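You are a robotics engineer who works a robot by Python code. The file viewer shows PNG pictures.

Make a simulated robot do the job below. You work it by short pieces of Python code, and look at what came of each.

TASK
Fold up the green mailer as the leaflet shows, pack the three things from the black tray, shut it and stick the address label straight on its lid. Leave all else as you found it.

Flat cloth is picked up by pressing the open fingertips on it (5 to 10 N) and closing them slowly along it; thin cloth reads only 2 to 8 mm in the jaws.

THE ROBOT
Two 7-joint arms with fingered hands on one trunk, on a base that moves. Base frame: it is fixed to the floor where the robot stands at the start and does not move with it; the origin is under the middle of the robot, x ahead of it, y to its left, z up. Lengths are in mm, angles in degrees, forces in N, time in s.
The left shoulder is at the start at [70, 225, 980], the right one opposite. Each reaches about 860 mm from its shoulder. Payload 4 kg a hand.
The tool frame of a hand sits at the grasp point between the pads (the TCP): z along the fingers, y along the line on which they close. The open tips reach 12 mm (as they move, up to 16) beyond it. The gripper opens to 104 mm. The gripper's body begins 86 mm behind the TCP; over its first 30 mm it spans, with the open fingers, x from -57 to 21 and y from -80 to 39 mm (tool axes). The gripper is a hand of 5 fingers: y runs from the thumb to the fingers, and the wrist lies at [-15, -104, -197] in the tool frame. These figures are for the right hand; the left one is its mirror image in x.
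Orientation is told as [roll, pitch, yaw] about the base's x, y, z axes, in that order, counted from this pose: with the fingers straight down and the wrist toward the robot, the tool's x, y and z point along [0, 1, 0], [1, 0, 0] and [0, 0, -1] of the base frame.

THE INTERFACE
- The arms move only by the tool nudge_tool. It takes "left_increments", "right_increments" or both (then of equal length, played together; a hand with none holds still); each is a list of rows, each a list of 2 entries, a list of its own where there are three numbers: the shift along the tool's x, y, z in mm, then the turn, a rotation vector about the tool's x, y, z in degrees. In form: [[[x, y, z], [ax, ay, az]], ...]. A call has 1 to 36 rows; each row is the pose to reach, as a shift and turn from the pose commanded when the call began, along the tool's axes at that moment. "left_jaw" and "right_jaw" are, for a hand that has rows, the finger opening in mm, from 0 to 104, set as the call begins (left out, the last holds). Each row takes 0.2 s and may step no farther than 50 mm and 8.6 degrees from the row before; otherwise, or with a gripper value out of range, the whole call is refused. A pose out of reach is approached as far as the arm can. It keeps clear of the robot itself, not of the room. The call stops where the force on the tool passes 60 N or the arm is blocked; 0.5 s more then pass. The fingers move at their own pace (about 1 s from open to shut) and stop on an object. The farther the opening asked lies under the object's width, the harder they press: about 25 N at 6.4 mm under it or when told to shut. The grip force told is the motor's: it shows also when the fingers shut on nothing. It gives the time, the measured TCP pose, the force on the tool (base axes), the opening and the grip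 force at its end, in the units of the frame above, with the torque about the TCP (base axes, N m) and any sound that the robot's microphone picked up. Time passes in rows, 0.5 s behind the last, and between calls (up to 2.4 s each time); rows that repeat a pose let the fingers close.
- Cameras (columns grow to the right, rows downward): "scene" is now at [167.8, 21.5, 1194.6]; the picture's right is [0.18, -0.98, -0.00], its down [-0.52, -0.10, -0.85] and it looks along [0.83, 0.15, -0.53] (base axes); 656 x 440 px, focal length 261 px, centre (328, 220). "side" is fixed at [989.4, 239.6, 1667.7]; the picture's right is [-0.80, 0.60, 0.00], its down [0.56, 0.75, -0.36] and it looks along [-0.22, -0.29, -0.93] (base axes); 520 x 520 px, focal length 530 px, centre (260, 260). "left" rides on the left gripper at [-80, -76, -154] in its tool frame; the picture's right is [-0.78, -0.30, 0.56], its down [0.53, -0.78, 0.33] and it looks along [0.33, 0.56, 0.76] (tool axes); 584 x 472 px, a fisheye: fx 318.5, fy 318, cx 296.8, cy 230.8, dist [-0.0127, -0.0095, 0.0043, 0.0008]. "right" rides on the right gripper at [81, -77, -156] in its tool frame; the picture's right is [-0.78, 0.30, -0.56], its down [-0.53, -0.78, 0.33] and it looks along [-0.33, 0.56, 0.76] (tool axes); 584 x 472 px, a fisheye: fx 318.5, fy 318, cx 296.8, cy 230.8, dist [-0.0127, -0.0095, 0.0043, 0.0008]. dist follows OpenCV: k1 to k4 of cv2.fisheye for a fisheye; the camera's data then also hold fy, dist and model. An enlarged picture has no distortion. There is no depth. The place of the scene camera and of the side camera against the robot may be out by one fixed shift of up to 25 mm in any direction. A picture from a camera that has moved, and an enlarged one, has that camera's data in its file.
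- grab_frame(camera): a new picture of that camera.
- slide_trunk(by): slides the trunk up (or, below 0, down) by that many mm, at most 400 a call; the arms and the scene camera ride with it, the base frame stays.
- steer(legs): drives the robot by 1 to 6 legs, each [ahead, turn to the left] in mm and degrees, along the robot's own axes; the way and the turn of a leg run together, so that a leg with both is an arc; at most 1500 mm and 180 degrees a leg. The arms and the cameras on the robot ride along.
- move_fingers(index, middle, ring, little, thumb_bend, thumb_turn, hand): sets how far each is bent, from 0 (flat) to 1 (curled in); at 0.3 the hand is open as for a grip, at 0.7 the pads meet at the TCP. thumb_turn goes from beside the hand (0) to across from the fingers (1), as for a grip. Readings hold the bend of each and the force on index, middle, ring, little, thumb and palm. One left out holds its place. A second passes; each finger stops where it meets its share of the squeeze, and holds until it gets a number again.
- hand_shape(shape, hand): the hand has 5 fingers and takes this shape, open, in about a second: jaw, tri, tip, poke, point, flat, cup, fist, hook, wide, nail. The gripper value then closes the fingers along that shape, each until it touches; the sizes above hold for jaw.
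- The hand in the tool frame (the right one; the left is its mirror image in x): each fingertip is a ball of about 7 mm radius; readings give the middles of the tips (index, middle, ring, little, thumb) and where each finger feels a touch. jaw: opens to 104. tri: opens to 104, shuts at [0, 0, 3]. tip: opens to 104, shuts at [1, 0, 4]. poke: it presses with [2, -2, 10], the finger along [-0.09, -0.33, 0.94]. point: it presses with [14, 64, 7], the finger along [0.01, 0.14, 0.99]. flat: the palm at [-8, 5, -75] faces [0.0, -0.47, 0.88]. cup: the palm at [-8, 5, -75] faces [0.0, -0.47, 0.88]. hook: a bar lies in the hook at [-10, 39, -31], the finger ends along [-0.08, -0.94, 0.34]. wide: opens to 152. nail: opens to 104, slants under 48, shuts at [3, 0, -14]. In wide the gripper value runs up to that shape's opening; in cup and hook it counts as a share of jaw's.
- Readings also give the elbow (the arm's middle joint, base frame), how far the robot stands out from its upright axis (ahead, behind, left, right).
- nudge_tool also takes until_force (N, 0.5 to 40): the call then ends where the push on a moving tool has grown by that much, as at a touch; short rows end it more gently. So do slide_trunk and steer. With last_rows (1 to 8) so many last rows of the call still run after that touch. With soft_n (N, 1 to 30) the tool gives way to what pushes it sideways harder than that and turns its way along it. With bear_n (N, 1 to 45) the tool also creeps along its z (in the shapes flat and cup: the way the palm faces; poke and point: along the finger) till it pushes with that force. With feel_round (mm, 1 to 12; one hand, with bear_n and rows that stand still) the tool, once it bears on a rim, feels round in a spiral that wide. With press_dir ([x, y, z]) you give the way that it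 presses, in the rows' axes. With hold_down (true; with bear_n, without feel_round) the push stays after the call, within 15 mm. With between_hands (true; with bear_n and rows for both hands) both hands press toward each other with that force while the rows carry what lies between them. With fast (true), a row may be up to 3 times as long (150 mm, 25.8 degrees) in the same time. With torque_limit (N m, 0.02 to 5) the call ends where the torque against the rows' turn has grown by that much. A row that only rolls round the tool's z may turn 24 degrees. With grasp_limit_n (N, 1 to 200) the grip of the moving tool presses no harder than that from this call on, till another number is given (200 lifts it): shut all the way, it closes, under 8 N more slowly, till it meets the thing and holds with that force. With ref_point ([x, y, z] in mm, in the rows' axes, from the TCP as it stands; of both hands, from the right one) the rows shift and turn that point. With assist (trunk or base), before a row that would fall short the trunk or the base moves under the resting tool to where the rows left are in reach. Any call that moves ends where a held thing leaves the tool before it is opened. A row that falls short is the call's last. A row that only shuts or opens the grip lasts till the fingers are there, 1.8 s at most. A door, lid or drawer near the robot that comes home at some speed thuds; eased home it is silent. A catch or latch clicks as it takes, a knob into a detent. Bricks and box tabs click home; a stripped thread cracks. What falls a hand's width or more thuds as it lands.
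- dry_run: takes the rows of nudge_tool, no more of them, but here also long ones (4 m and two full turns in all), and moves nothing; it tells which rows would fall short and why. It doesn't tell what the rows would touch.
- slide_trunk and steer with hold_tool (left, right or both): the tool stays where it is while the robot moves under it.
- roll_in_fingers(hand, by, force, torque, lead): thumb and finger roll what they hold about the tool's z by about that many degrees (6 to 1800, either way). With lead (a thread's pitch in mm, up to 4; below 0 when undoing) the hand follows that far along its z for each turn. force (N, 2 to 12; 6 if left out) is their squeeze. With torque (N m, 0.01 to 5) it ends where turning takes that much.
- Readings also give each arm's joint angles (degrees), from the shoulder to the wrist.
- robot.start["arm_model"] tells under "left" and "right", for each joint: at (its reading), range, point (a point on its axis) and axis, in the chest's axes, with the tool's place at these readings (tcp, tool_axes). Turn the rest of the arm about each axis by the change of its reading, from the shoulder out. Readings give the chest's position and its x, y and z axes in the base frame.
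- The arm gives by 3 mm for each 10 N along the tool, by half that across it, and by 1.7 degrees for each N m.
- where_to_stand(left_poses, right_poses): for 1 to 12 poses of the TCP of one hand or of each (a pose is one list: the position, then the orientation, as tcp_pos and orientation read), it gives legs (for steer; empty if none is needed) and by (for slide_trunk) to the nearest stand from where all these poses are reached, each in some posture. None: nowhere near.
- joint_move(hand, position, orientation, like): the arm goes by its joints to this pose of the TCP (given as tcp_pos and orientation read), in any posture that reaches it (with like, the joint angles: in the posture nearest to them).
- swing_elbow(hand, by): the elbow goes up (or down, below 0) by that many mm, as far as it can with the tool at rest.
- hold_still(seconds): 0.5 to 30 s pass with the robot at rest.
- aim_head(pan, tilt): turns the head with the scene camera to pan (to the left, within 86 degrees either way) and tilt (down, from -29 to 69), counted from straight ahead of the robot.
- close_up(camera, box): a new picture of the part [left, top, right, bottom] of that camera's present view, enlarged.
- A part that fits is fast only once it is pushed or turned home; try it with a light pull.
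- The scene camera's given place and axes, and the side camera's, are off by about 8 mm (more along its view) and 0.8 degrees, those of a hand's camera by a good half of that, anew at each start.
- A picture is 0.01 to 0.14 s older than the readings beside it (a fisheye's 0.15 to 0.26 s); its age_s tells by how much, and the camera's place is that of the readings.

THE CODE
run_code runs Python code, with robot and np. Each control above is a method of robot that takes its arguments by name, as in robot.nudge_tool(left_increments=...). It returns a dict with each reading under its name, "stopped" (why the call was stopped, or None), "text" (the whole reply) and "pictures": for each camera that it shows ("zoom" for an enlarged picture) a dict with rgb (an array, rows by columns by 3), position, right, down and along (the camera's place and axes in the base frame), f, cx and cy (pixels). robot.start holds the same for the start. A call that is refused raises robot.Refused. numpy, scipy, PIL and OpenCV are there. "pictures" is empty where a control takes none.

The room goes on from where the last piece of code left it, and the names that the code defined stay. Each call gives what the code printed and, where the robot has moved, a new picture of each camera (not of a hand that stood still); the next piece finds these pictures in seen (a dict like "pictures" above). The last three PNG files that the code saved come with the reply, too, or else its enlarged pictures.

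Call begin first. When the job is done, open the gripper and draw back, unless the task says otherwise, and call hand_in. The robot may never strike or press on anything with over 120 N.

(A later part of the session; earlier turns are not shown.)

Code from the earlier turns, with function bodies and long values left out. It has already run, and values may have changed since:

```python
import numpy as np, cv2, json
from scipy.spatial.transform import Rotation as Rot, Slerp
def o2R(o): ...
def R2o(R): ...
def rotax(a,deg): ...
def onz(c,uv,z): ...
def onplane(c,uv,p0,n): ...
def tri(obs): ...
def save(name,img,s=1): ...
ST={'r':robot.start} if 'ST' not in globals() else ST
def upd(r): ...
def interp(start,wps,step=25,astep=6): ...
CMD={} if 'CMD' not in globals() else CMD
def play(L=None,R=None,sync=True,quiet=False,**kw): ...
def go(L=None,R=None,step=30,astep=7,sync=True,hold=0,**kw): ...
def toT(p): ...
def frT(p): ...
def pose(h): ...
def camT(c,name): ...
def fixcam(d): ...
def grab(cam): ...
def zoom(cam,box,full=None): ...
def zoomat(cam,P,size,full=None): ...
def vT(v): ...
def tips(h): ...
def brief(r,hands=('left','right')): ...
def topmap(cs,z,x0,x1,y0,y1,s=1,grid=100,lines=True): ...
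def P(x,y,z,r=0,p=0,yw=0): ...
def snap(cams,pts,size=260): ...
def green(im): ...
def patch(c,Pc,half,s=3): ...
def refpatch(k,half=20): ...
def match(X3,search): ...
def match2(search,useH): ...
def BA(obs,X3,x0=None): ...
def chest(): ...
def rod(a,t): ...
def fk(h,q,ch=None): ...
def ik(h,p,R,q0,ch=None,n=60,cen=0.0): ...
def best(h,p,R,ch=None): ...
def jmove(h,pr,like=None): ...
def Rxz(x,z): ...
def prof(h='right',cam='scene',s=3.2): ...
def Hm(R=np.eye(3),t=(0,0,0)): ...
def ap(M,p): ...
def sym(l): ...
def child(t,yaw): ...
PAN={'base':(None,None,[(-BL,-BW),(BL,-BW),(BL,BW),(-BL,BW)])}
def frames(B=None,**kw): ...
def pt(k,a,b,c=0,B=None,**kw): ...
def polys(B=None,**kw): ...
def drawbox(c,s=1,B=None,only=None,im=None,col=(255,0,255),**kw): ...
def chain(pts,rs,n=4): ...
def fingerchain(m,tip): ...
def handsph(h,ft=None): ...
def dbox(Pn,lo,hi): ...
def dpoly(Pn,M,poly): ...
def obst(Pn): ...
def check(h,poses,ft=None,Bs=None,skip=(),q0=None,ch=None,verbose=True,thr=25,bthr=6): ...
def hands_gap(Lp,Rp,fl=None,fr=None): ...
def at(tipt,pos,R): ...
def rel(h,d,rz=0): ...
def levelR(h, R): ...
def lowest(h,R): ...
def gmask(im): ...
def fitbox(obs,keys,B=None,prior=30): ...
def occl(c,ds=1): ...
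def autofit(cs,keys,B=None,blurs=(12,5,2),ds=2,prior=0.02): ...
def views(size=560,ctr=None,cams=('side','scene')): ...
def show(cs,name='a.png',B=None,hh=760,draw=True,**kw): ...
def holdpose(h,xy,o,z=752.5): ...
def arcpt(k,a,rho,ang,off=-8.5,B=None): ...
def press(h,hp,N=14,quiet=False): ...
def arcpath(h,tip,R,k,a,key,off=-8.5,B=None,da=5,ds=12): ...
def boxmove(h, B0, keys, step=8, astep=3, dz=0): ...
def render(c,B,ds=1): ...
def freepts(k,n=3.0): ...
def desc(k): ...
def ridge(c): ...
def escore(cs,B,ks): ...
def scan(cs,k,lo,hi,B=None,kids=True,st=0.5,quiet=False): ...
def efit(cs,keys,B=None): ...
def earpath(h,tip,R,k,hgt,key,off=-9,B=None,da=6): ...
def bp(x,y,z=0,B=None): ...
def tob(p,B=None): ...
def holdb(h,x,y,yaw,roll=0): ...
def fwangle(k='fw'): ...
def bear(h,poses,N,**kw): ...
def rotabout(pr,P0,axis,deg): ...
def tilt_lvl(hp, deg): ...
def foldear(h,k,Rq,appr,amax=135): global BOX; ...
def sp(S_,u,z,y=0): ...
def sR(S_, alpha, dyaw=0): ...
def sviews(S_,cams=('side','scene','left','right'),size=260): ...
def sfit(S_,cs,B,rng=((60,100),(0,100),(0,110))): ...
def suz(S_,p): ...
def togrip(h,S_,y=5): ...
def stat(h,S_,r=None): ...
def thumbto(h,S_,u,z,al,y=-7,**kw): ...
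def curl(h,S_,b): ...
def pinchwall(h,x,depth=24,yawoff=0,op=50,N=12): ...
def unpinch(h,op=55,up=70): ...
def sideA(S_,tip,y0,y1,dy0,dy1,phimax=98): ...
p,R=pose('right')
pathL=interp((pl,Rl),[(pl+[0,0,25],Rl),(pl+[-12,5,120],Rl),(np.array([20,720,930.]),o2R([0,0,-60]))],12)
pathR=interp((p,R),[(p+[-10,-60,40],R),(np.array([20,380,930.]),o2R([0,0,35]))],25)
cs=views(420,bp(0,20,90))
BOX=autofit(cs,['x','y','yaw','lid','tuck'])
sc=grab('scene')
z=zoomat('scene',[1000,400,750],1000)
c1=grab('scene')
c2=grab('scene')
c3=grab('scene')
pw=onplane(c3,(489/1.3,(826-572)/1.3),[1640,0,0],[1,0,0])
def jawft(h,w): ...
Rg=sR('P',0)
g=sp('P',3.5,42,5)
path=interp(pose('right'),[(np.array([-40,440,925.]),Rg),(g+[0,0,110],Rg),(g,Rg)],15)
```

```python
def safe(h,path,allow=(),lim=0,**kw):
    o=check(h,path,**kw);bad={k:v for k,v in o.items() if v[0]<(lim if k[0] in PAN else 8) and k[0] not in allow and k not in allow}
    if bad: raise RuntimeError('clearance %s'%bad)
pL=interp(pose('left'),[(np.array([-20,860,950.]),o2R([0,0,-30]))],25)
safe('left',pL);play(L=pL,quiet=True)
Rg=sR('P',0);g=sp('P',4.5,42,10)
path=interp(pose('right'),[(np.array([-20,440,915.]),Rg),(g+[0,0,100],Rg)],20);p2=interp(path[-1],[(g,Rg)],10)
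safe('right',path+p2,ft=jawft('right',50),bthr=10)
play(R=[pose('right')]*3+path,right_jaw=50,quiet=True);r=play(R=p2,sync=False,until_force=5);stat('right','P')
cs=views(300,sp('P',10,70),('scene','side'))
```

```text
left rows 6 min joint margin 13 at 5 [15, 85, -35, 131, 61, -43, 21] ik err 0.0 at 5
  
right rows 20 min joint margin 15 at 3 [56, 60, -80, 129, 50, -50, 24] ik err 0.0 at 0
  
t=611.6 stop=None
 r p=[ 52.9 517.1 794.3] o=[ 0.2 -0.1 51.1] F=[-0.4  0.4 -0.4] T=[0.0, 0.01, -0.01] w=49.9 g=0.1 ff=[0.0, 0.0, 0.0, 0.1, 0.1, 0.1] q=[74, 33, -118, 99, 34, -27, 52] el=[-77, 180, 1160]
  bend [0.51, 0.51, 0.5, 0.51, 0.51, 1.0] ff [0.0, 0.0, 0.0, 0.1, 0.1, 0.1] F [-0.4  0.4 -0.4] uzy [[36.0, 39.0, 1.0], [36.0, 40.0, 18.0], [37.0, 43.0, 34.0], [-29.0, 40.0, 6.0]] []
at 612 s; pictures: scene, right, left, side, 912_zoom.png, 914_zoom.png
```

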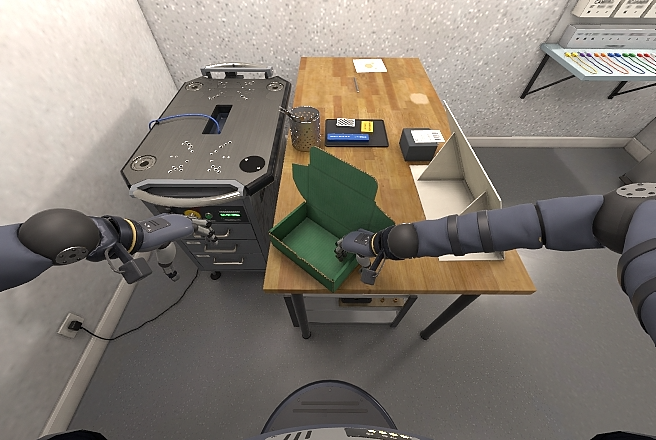

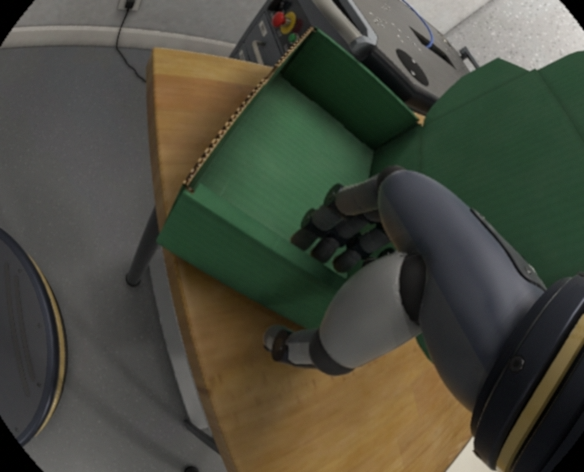

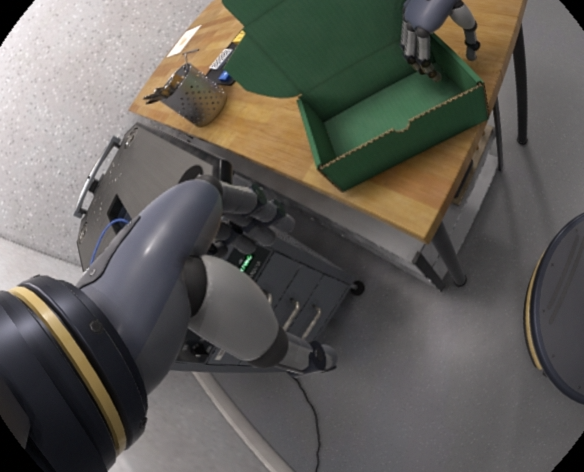

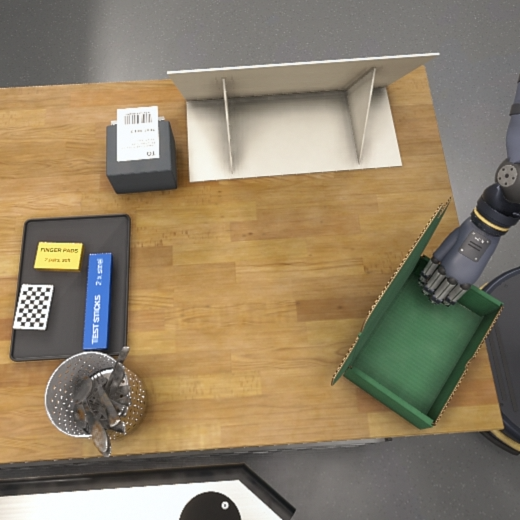

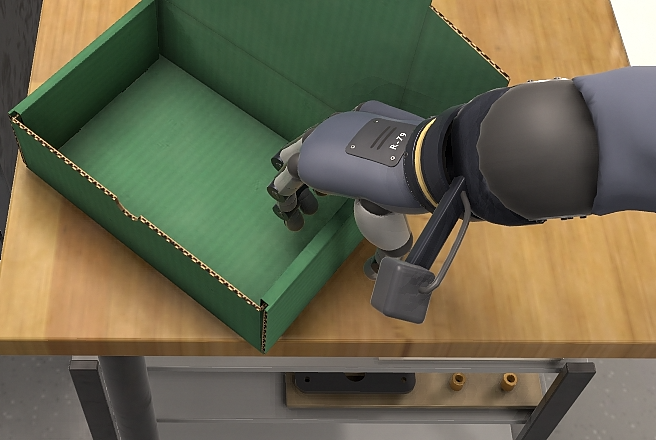

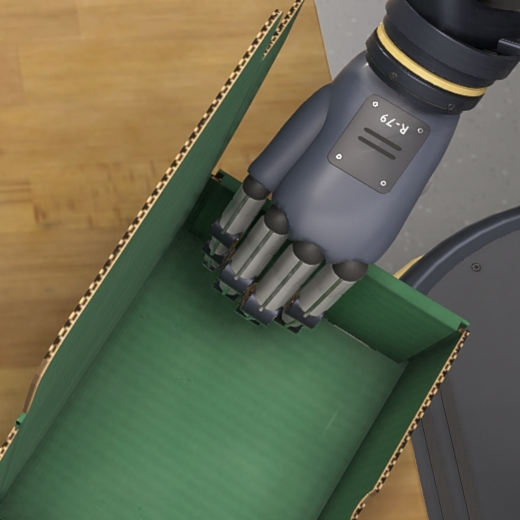

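```python
r=play(R=[CMD['right']]*8,right_jaw=0,sync=False,grasp_limit_n=20);stat('right','P')
r=go(R=rel('right',[0,0,35]),step=5,sync=False,hold=4);stat('right','P')
cs=views(420,bp(0,20,110));B=autofit(cs,['x','y','yaw','rx','ry','dz'],{**BOX,'dz':20,'rx':0,'ry':0});show(cs,'a.png',B)
```

```text
t=615.1 stop=None
 r p=[ 53.  517.1 794.4] o=[ 0.2 -0.1 51.1] F=[ 0.1  0.1 -0.2] T=[0.01, -0.04, -0.03] w=1.8 g=19.9 ff=[13.3, 4.7, 0.7, 0.3, 18.5, 0.0] q=[74, 33, -118, 99, 34, -27, 52] el=[-77, 180, 1160]
  > left_mean force: [0.12, 0.1, 0.06]
  > right_mean force: [0.03, 0.04, -0.04]
  > right_touch: [[4.7, 4.0, 4.9], [-10.2, 0.8, 3.8], [-27.0, -2.5, -0.8], -, [0.5, -6.7, 3.2]]
  bend [0.68, 0.7, 0.71, 0.72, 0.66, 1.0] ff [13.3, 4.7, 0.7, 0.3, 18.5, 0.0] F [ 0.  0. -0.] uzy [[12.0, 37.0, 2.0], [9.0, 40.0, 18.0], [9.0, 43.0, 35.0], [-9.0, 40.0, 6.0]] []
t=617.6 stop=None
 r p=[ 53.4 516.9 829. ] o=[ 0.3  0.1 51.1] F=[-0.3 -0.4 -0.5] T=[-0.07, 0.1, 0.04] w=1.5 g=19.6 ff=[15.5, 3.6, 1.9, 1.9, 23.0, 0.0] q=[81, 34, -120, 104, 38, -29, 52] el=[-76, 174, 1192]
  > left_mean force: [0.02, 0.14, -0.12]
  > right_mean force: [-0.07, 0.18, -0.89]
  > right_touch: [[6.7, 4.8, 4.3], [-10.1, 0.9, 3.1], [-25.3, -2.2, -0.2], [-40.4, -1.6, -13.0], [0.2, -7.2, 3.0]]
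  bend [0.68, 0.7, 0.71, 0.72, 0.66, 1.0] ff [15.5, 3.6, 1.9, 1.9, 23.0, 0.0] F [-0.2  0.1 -0.9] uzy [[10.0, 73.0, 0.0], [9.0, 74.0, 19.0], [8.0, 76.0, 34.0], [-8.0, 75.0, 5.0]] []
{'x': 126.4, 'y': 591.8, 'yaw': -137.8, 'rx': 0.2, 'ry': -8.1, 'dz': 19.2} cost 496
at 618 s; pictures: scene, right, side, a.png
```

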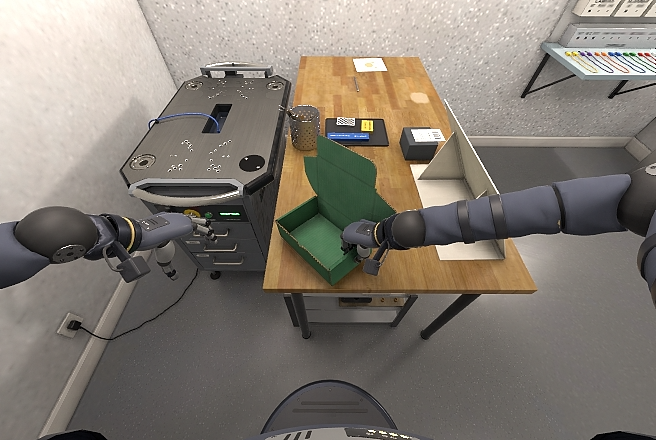

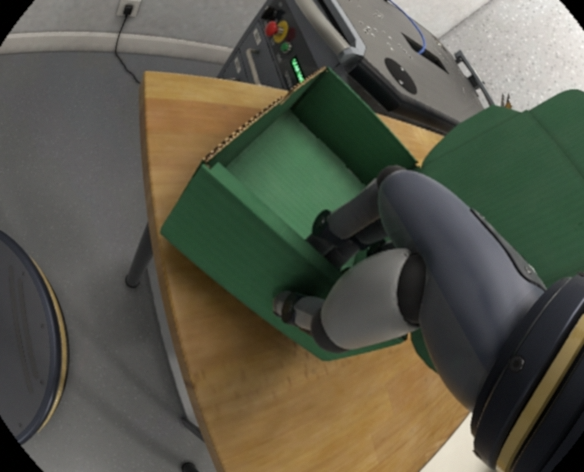

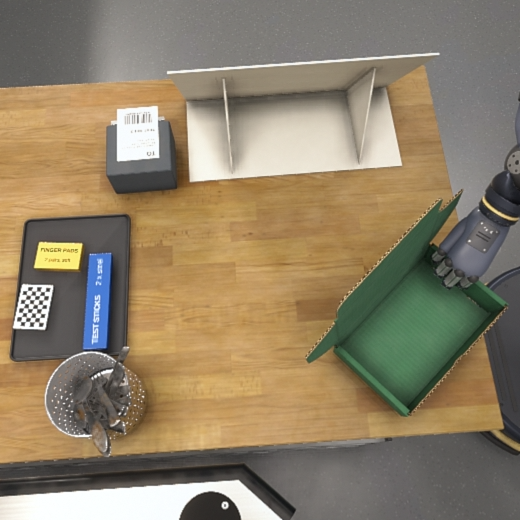

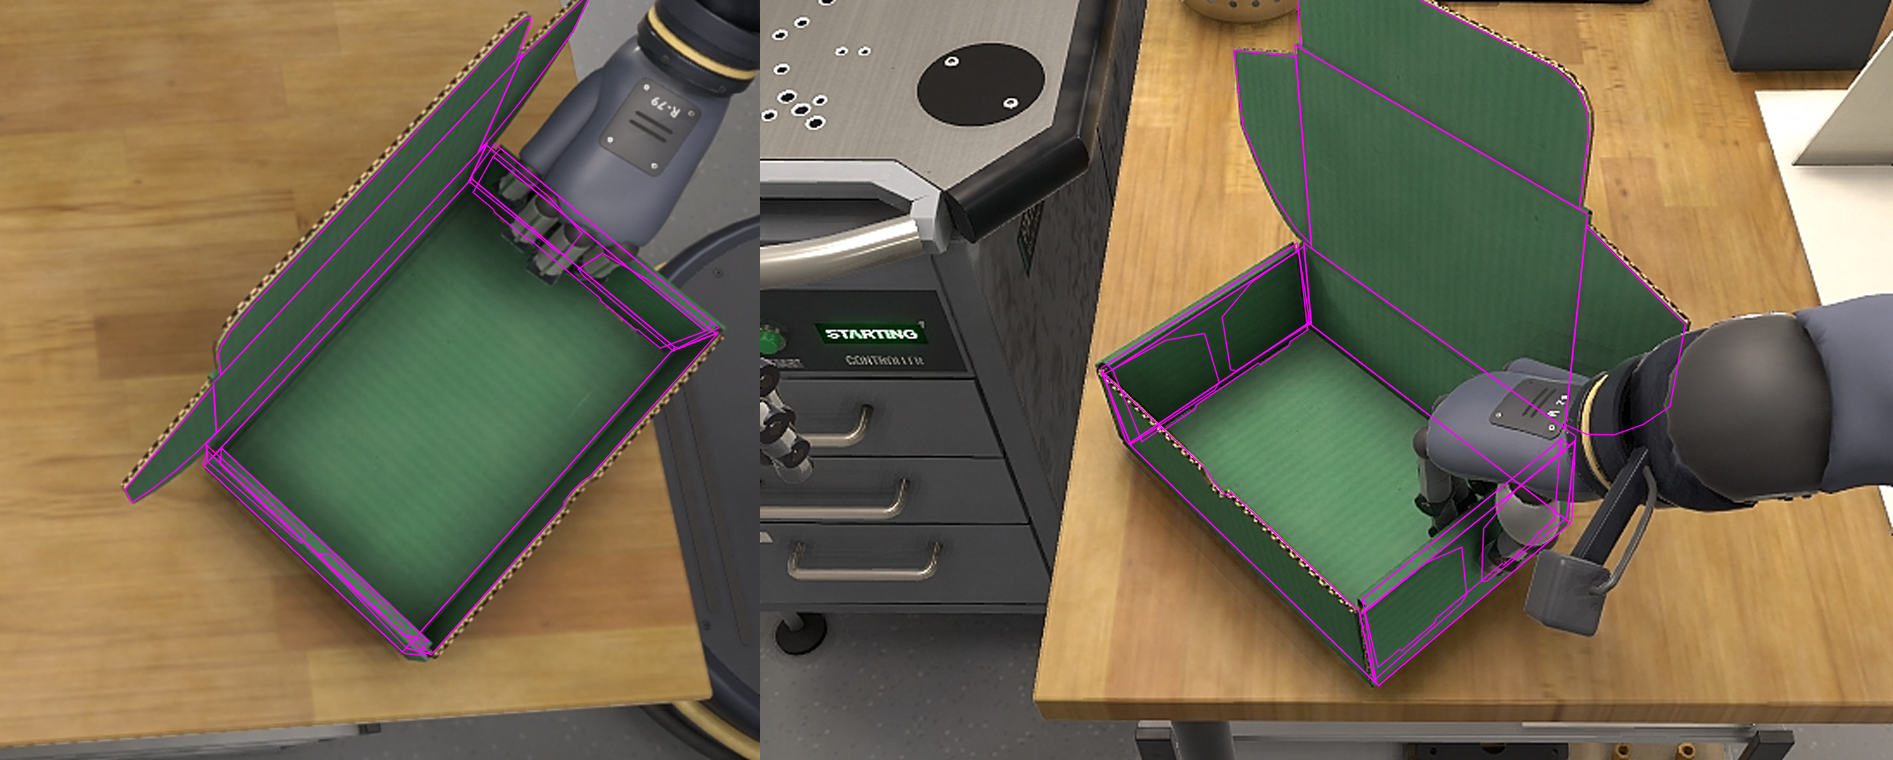

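```python
p,R=CMD['right'];ax=frames(B)['base'][:3,1]
r=go(R=(p+[0,0,50],rotax(ax,7)@R),step=5,astep=1,sync=False,hold=6);r=upd(robot.hold_still(seconds=2));stat('right','P')
cs=views(420,bp(0,20,160));B=autofit(cs,['x','y','yaw','rx','ry','dz'],{**B,'dz':80,'ry':-2});show(cs,'a.png',B)
GR=np.linalg.inv(Hm(pose('right')[1],pose('right')[0]))@frames(B)['base'];print(np.round(GR,2))
```

```text
t=621.3 stop=None
 r p=[ 52.6 515.3 878.3] o=[-0.8 -6.7 51.2] F=[-0.5 -0.2 -0.5] T=[-0.04, 0.07, 0.0] w=1.2 g=19.7 ff=[14.7, 3.9, 2.9, 0.6, 22.0, 0.0] q=[81, 41, -114, 112, 32, -31, 54] el=[-98, 140, 1198]
  > left_mean force: [-0.05, -0.12, -0.08]
  > right_mean force: [0.14, 0.09, -0.85]
  > right_touch: [[5.7, 4.9, 4.4], [-10.8, 1.2, 3.2], [-26.0, -1.3, 0.1], [-41.5, -1.0, -13.9], [-0.9, -7.4, 4.4]]
  bend [0.67, 0.7, 0.71, 0.71, 0.67, 1.0] ff [13.7, 3.6, 3.4, 0.0, 20.5, 0.0] F [-0.1 -0.  -0.9] uzy [[11.0, 123.0, 3.0], [8.0, 124.0, 20.0], [5.0, 126.0, 35.0], [-9.0, 123.0, 8.0]] []
{'x': 132.1, 'y': 586.1, 'yaw': -141.3, 'rx': -0.9, 'ry': -8.1, 'dz': 69.1} cost 441
[[  0.2  -1.   -0.1 -16.5]
 [ -0.9  -0.2   0.2  97.5]
 [ -0.3   0.   -1.   70. ]
 [  0.    0.    0.    1. ]]
at 623 s; pictures: scene, right, side, a.png
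```

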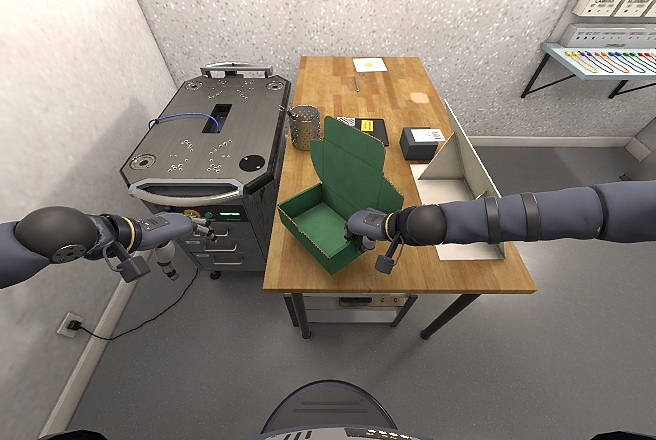

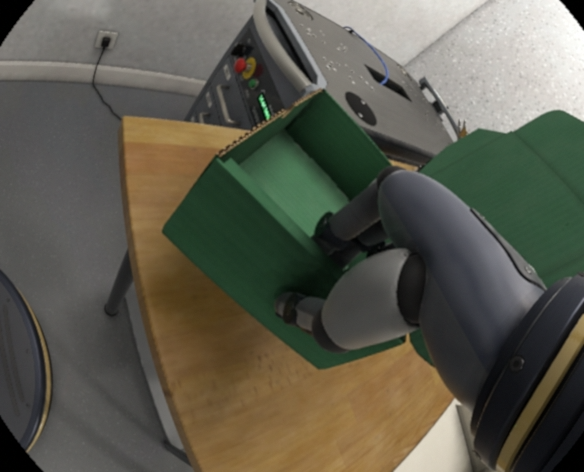

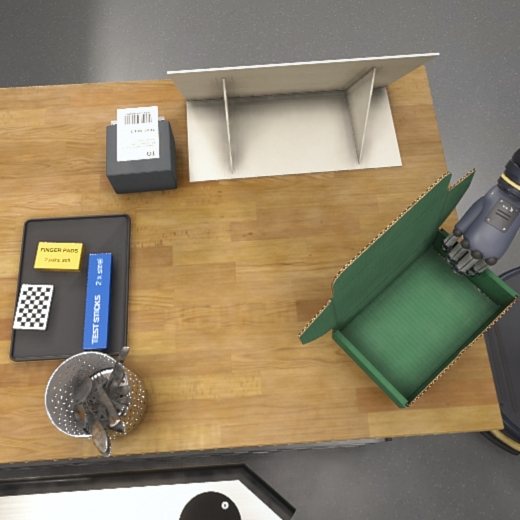

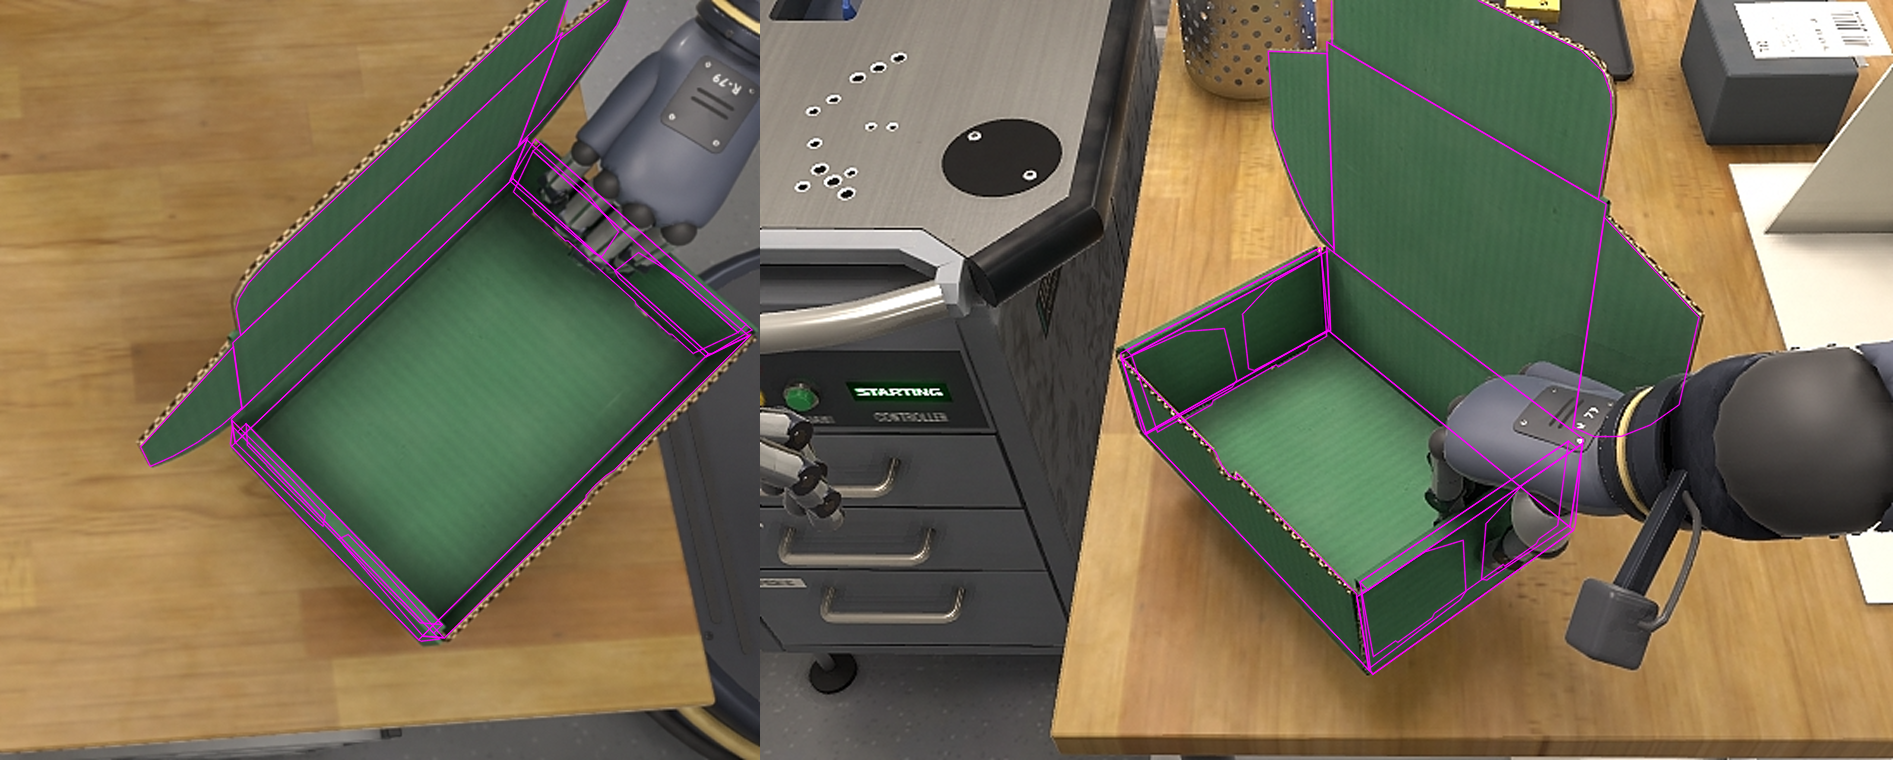

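```python
r=upd(robot.hold_still(seconds=15));stat('right','P');print([l for l in r['text'].split('\n') if 'right_touch' in l or 'right_fingertips' in l])
cs=views(420,bp(0,20,160));B=autofit(cs,['x','y','yaw','rx','ry','dz'],B)
```

```text
bend [0.68, 0.7, 0.71, 0.71, 0.67, 1.0] ff [13.8, 3.0, 3.5, 0.0, 20.2, 0.0] F [ 0.   0.  -0.9] uzy [[9.0, 123.0, 3.0], [8.0, 124.0, 20.0], [5.0, 127.0, 35.0], [-9.0, 123.0, 8.0]] []
['right_fingertips: [[4.9, 6.7, 5.1], [-11.6, 5.2, 4.0], [-27.4, 3.3, 0.6], [-41.5, 5.3, -13.4], [0.1, -11.9, 2.6]]', 'right_touch: [[4.9, 3.5, 3.9], [-10.9, 1.8, 3.3], [-27.2, -2.6, 0.2], -, [-1.4, -7.9, 4.1]]']
{'x': 129.7, 'y': 588.3, 'yaw': -139.5, 'rx': -1.3, 'ry': -7.9, 'dz': 69.5} cost 439
at 638 s; pictures: scene, side, 932_zoom.png, 934_zoom.png
```

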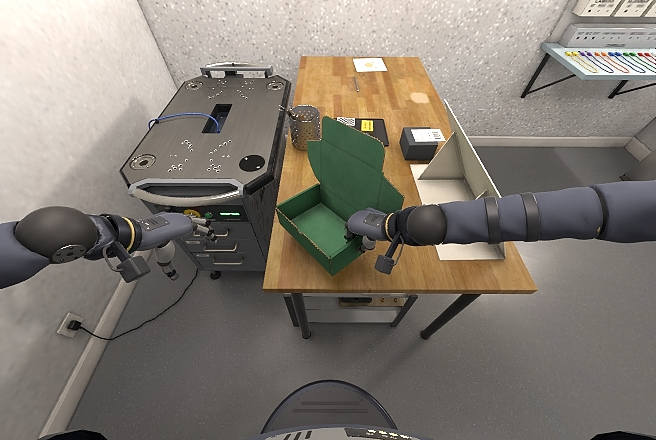

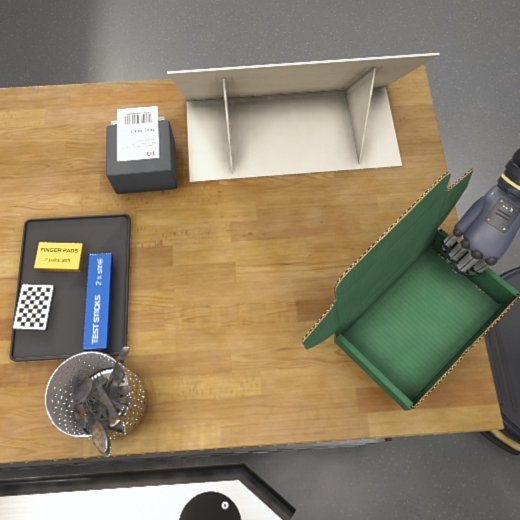

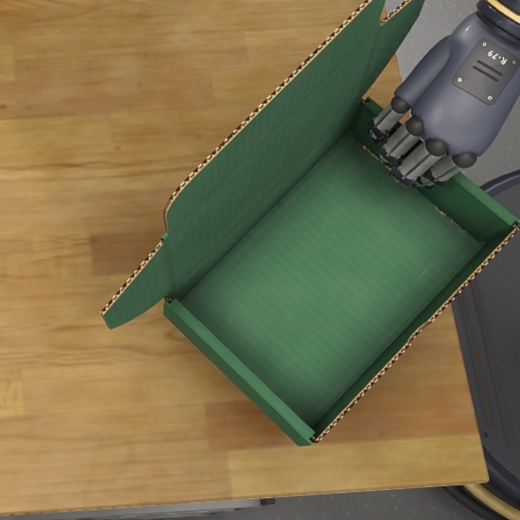

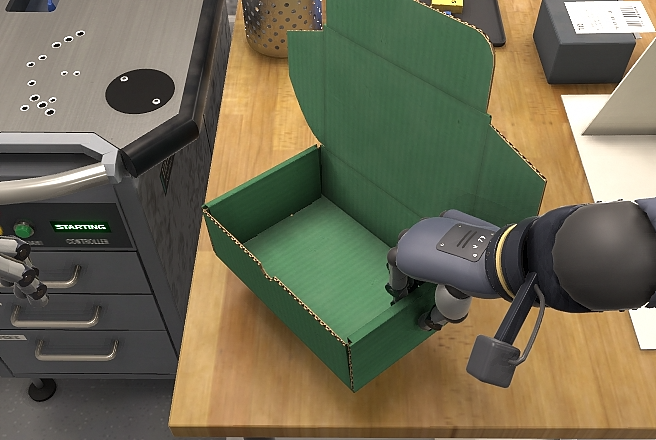

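```python
def rpos():
    x,y,h=ST['r']['robot x, y, heading'];p=toT([x,y,0]);return np.array([p[0],p[1],(h+33.4+180)%360-180])
def drive(legs):
    r=upd(robot.steer(legs=[[float(a),float(b)] for a,b in legs]));CMD.clear()
    print('stop',r['stopped'],'at',rpos(),'w',r['left_gripper_width'],r['right_gripper_width'],'F',vT(r['left_force']),vT(r['right_force']),[l for l in r['text'].split('\n') if 'heard' in l]);return r
print(rpos(),toT(ST['r']['left_elbow']),toT(ST['r']['right_elbow']))
GR=np.linalg.inv(Hm(pose('right')[1],pose('right')[0]))@frames(B)['base']
drive([[-190,0],[0,-82]])
upd(robot.aim_head(pan=0,tilt=42))
```

```text
[-422.9  567.6    0.4] [-337.7 1122.7 1207.7] [ -98.2  140.3 1198.1]
stop None at [-612.7  567.2  -79.5] w 83.4 1.4 F [-0.1 -0.2  0. ] [ 1.1  0.3 -1.1] []
at 644 s; pictures: scene, right, left, side
```

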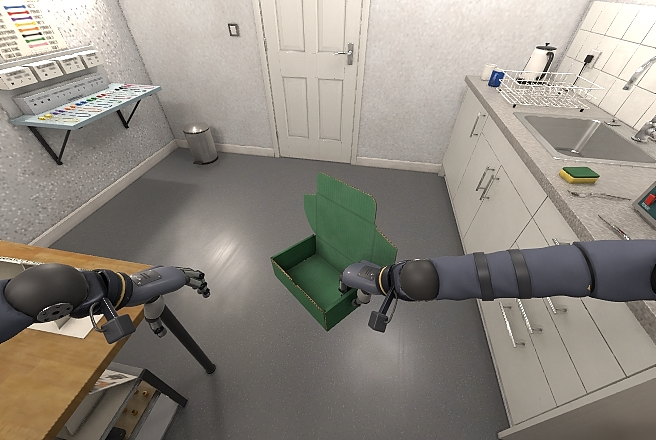

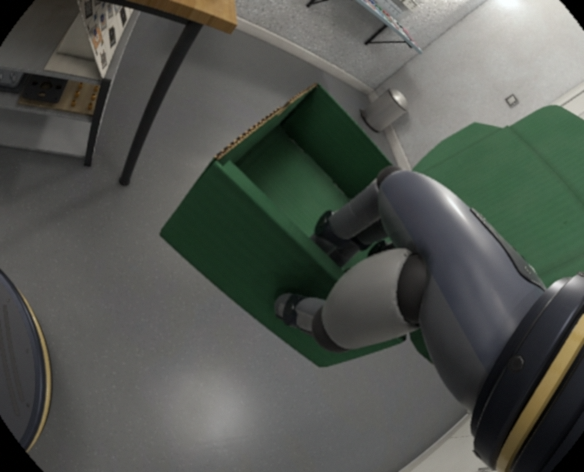

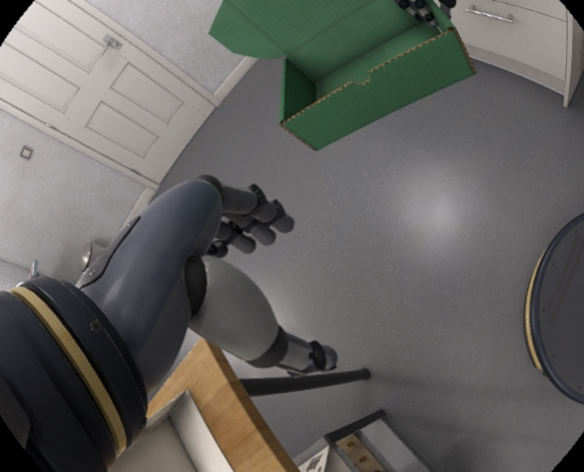

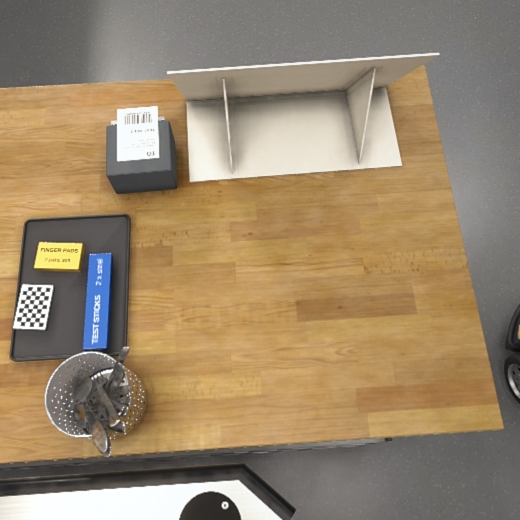

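```python
drive([[900,0],[694,79.5]])
upd(robot.aim_head(pan=25,tilt=42))
```

```text
stop None at [  26.3 -731.2   -1.2] w 83.4 0.9 F [-0.4  0.4 -0.3] [-0.1 -0.4 -0.4] []
at 654 s; pictures: scene, right, left, side
```

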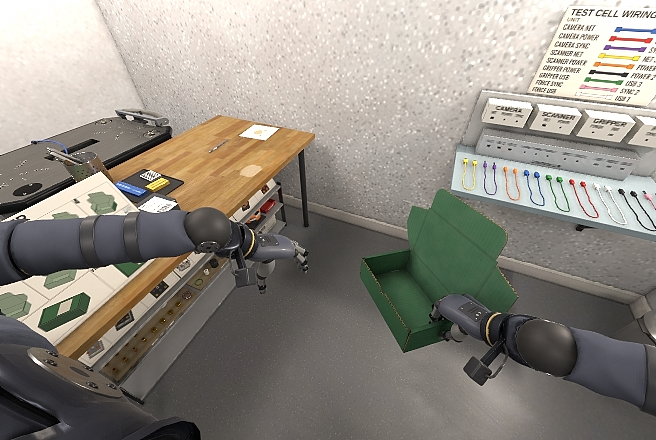

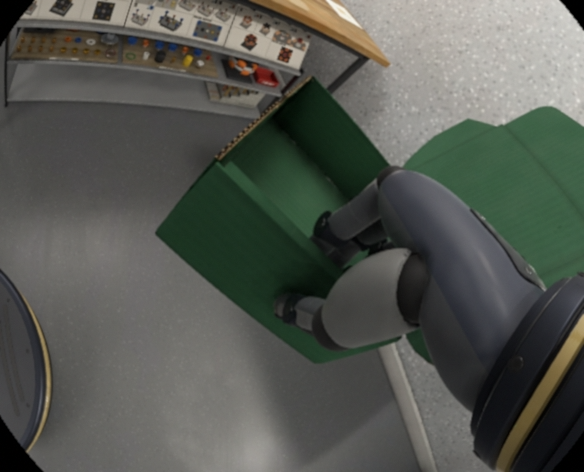

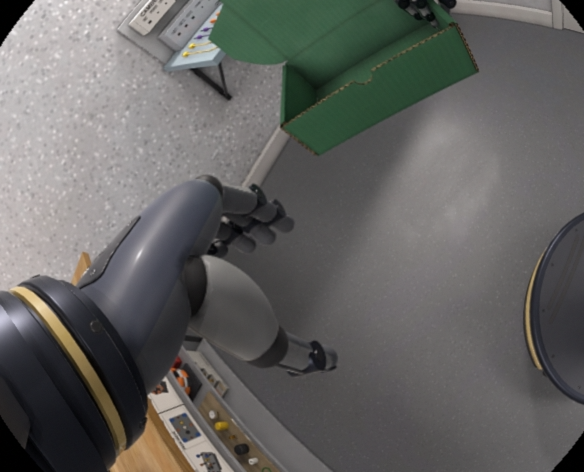

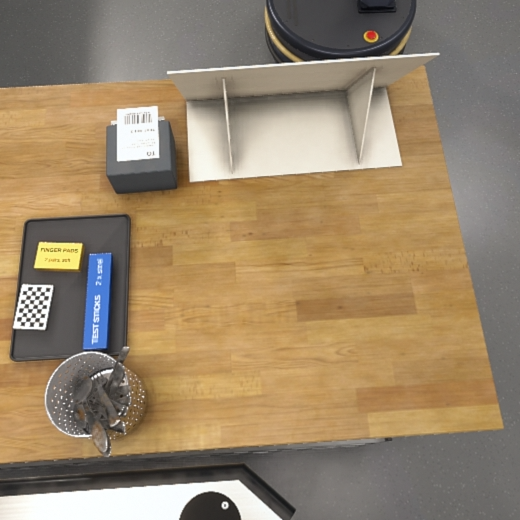

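```python
c4=grab('scene')
print('shelf corner',tri([(c4,(451,190)),(c3,(520/1.3,(843-572)/1.3))]))
print('wall',onz(c4,(330,218),0),onz(c4,(400,239),0),'table corners',onz(c4,(315,133),750),onz(c4,(218,115),750),'leg',onz(c4,(306,227),0))
print('rack',onz(c4,(200,335),0),onz(c4,(270,250),0))
_obst0=obst if '_obst0' not in globals() else _obst0
def obst(Pn):
    d=_obst0(Pn);d['wall']=1630-Pn[:,0];d['shelf']=dbox(Pn,(1220,-1700,500),(1640,-760,1350));d['tray']=dbox(Pn,(615,328,750),(825,602,765));return d
def bodypts(withbox=None):
    W=[];
    for h in ('left','right'):
        A,nm=handsph(h);p,R=pose(h);pts=fk(h,ST['r'][h+'_joint angles'])[2];arm=np.array(chain([pts[1],pts[3],pts[5]],[58,58,48],8))
        W+= [np.c_[p+A[:,:3]@R.T,A[:,3]],arm]
    if withbox is not None: W.append(np.c_[withbox,np.full(len(withbox),3)])
    x,y,h=rpos();an=np.linspace(0,6.28,24);W.append(np.c_[x+270*np.cos(an),y+270*np.sin(an),np.full(24,200),np.zeros(24)])
    return np.vstack(W)
def simdrive(legs,extra=None):
    W=bodypts(extra);x,y,h=rpos();loc=(W[:,:3]-[x,y,0])@rotax([0,0,1],h);out={}
    for a,t in legs:
        n=int(max(abs(a)/20,abs(t)/3))+1
        for i in range(n):
            hm=np.radians(h+t/n/2);x+=a/n*np.cos(hm);y+=a/n*np.sin(hm);h+=t/n
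            Q=loc@rotax([0,0,1],h+1e-9).T+[x,y,0]
            for k,d in obst(Q).items(): out[k]=min(out.get(k,1e9),(d-W[:,3]).min())
    print('end',np.round([x,y,h]),{k:int(v) for k,v in out.items() if v<300});return out
def heldbox():
    M=Hm(pose('right')[1],pose('right')[0])@GR@np.linalg.inv(frames(B)['base']);return ap(M,np.vstack(list(polys(B).values())))
legs=[[330,0],[620,50],[200,41]]
simdrive(legs,heldbox())
```

```text
shelf corner (array([1247.1, -788.7,  780. ]), array([12.1, 12.1]))
wall [1638.7  -45.2    0. ] [1639.2 -625.5    0. ] table corners [1554.8   26.4  750. ] [1536.5  770.8  750. ] leg [1462.5   85.9    0. ]
rack [462.  221.9   0. ] [1142.   212.9    0. ]
end [ 975. -313.   90.] {'table': 50, 'leaf': 159, 'cup': 245, 'printer': 95, 'wall': 97, 'shelf': -58, 'tray': 54}
at 654 s; pictures: none, as the robot has not moved
```

```python
for legs in ([[150,20],[600,0],[330,71]],[[100,22],[650,0],[300,69]],[[100,25],[700,0],[220,66]],[[100,20],[700,0],[250,71]]):
    simdrive(legs,heldbox())
```

```text
end [ 922. -264.   90.] {'table': 50, 'leaf': 94, 'cup': 175, 'printer': 89, 'wall': 149, 'shelf': -56, 'tray': 39}
end [ 892. -251.   90.] {'table': 50, 'leaf': 63, 'cup': 145, 'printer': 89, 'wall': 177, 'shelf': -34, 'tray': 37}
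end [ 878. -255.   90.] {'table': 50, 'leaf': 52, 'cup': 138, 'printer': 89, 'wall': 185, 'shelf': 2, 'tray': 37}
end [ 924. -300.   90.] {'table': 50, 'leaf': 107, 'cup': 201, 'printer': 89, 'wall': 140, 'shelf': -58, 'tray': 39}
at 654 s; pictures: none, as the robot has not moved
```

```python
def obst(Pn):
    d=_obst0(Pn);d['wall']=1630-Pn[:,0];d['shelf']=np.minimum(dbox(Pn,(1230,-1700,500),(1640,-775,820)),dbox(Pn,(1470,-1700,500),(1640,-760,1400)));d['tray']=dbox(Pn,(615,328,750),(825,602,765));return d
for legs in ([[100,20],[700,0],[250,71]],[[100,16],[760,0],[250,75]],[[0,16],[800,0],[270,75]]):
    simdrive(legs,heldbox())
print(heldbox().min(0),heldbox().max(0))
```

```text
end [ 924. -300.   90.] {'table': 50, 'leaf': 107, 'cup': 201, 'printer': 89, 'wall': 140, 'shelf': 110, 'tray': 39}
end [1002. -341.   90.] {'table': 50, 'leaf': 191, 'cup': 284, 'printer': 107, 'wall': 48, 'shelf': 23, 'tray': 83}
end [ 953. -328.   90.] {'table': 50, 'leaf': 141, 'cup': 241, 'printer': 92, 'wall': 108, 'shelf': 71, 'tray': 53}
[ 446.4 -885.2  803.9] [ 790.6 -587.4 1107.7]
at 654 s; pictures: none, as the robot has not moved
```

```python
drive([[100,20],[700,0]])
x,y,h=rpos();legs=[[250,90-h]];o=simdrive(legs,heldbox())
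if min(o.values())>25: drive(legs)
upd(robot.aim_head(pan=10,tilt=52))
```

```text
stop None at [ 799.1 -479.    19.5] w 83.4 0.8 F [ 0.2 -1.1  0.2] [-0.1  0.  -1.4] []
end [ 934. -287.   90.] {'table': 49, 'leaf': 114, 'cup': 200, 'printer': 90, 'wall': 133, 'shelf': 112, 'tray': 37}
stop None at [ 936.5 -285.1   89.1] w 83.4 0.8 F [-0.1 -0.6  0.5] [ 0.3  0.7 -1.5] []
at 664 s; pictures: scene, right, left, side
```

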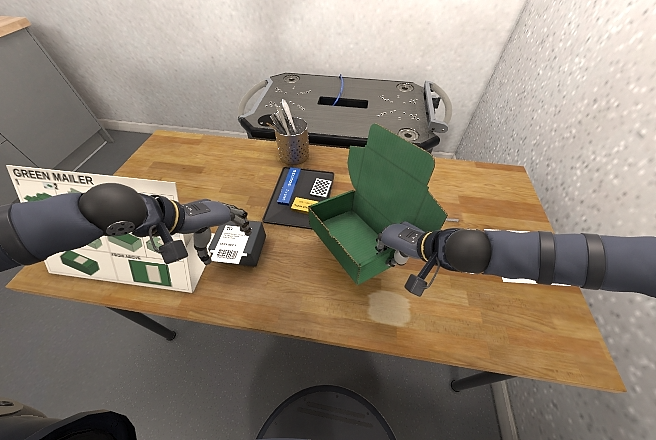

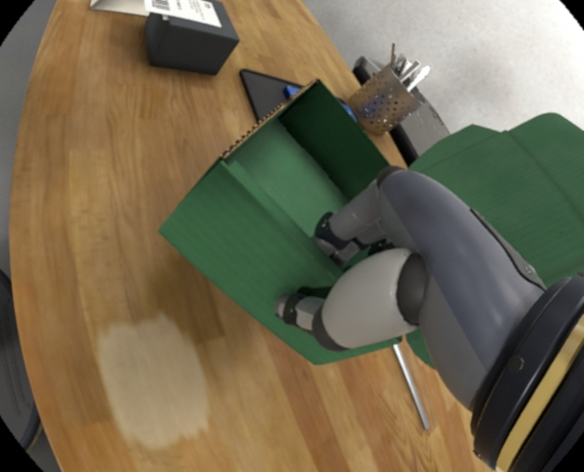

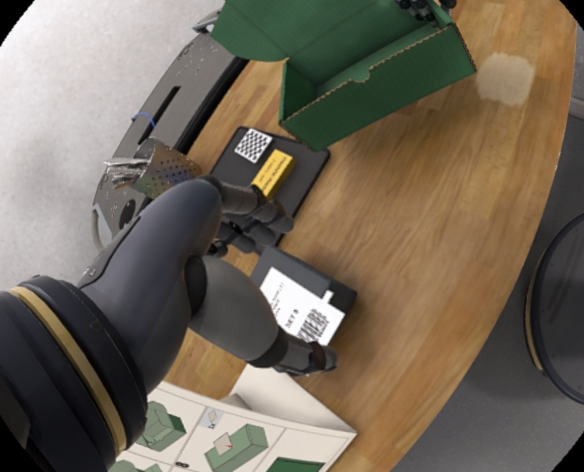

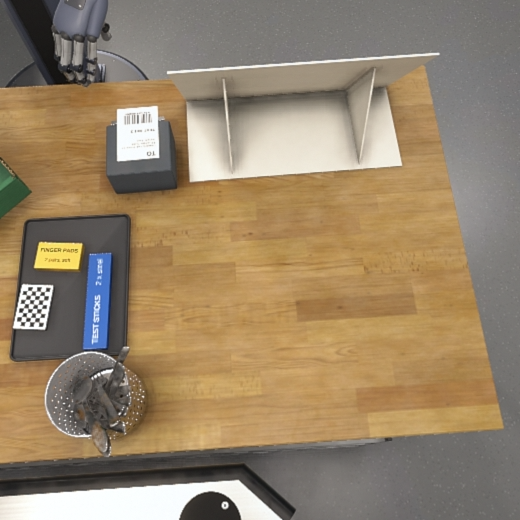

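```python
Mb=Hm(pose('right')[1],pose('right')[0])@GR
e=Rot.from_matrix(Mb[:3,:3]).as_euler('ZXY',degrees=True);B={**B,'x':Mb[0,3],'y':Mb[1,3],'dz':Mb[2,3]-751.3,'yaw':e[0],'rx':e[1],'ry':e[2]}
cs=views(460,Mb[:3,3]+[0,20,100],('scene',));cl=grab('left');cl['occ']=occl(cl,2);cr=grab('right');cr['occ']=occl(cr,2)
B0=dict(B);B=autofit(cs+[cl,cr],['x','y','yaw','rx','ry','dz'],B);print({k:round(B0[k],1) for k in ['x','y','yaw','rx','ry','dz']});show(cs+[cl,cr],'a.png',B,hh=560)
GR=np.linalg.inv(Hm(pose('right')[1],pose('right')[0]))@frames(B)['base']
def handfor(Bx):
    M=frames(Bx)['base']@np.linalg.inv(GR);return M[:3,3],M[:3,:3]
for yaw in (-20,-10,0):
    Bt={**BOX,'x':975,'y':270,'yaw':yaw,'ry':-4,'dz':40};hp=handfor(Bt);print(hp[0],R2o(hp[1]))
    check('right',interp(pose('right'),[hp],15,3),Bs=False)
z=zoomat('scene',[1030,125,750],220);save('b.png',z['rgb'])
```

```text
{'x': 927.3, 'y': 264.5, 'yaw': -50.7, 'rx': -4.7, 'ry': -8.4, 'dz': 73.5} cost 601
{'x': np.float64(928.0), 'y': np.float64(268.0), 'yaw': np.float64(-51.0), 'rx': np.float64(-1.4), 'ry': np.float64(-7.8), 'dz': np.float64(71.2)}
[1077.4  236.2  838.8] [ -6.3 -10.2 171. ]
right rows 11 min joint margin 33 at 0 [71, 45, -102, 111, 41, -32, 35] ik err 0.0 at 0
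  
[1081.7  254.5  838.8] [  -6.3  -10.2 -179. ]
right rows 14 min joint margin 33 at 0 [71, 44, -103, 111, 41, -32, 35] ik err 0.0 at 0
  
[1082.8  273.3  838.8] [  -6.3  -10.2 -169. ]
right rows 17 min joint margin 33 at 0 [72, 44, -103, 111, 42, -32, 35] ik err 0.0 at 16
at 664 s; pictures: b.png
```

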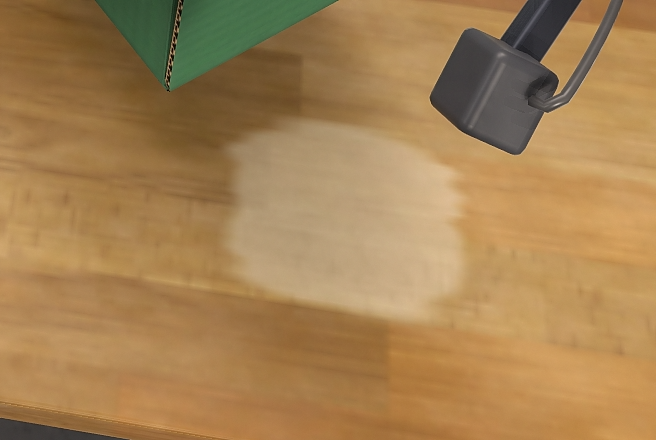

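```python
Bt={**BOX,'x':975,'y':265,'yaw':0,'ry':-3,'rx':0,'dz':35};hp=handfor(Bt)
path=interp(pose('right'),[hp],8,2.5);safe('right',path,Bs=False)
r=play(R=path+[hp]*3)
B=dict(Bt);cs=views(460,[975,285,880],('scene',));cl=grab('left');cl['occ']=occl(cl,2)
B=autofit(cs+[cl],['x','y','yaw','rx','ry','dz'],B);show(cs+[cl],'c.png',B,hh=640)
```

```text
right rows 21 min joint margin 33 at 0 [71, 44, -102, 111, 41, -33, 36] ik err 0.0 at 20
  
t=669.2 stop=None
 r p=[1084.2  271.9  830.6] o=[  -6.5  -10.9 -169.3] F=[-0.3  0.3 -1. ] T=[-0.03, -0.12, 0.01] w=0.8 g=20.6 ff=[13.2, 3.1, 0.4, 1.7, 18.6, 0.0] q=[87, 27, -139, 63, 4, 48, 53] el=[1304, 78, 1219]
  > left_mean force: [0.23, -0.16, -0.22]
  > right_mean force: [-0.07, 0.06, -0.82]
  > right_touch: [[4.3, 4.1, 3.1], [-10.2, 0.5, 3.2], [-27.8, 0.6, -1.2], [-42.1, 0.8, -14.1], [-0.9, -6.7, 3.9]]
{'x': 976.3, 'y': 271.0, 'yaw': 0.7, 'rx': -1.5, 'ry': -2.6, 'dz': 27.8} cost 337
at 669 s; pictures: scene, right, side, c.png
```

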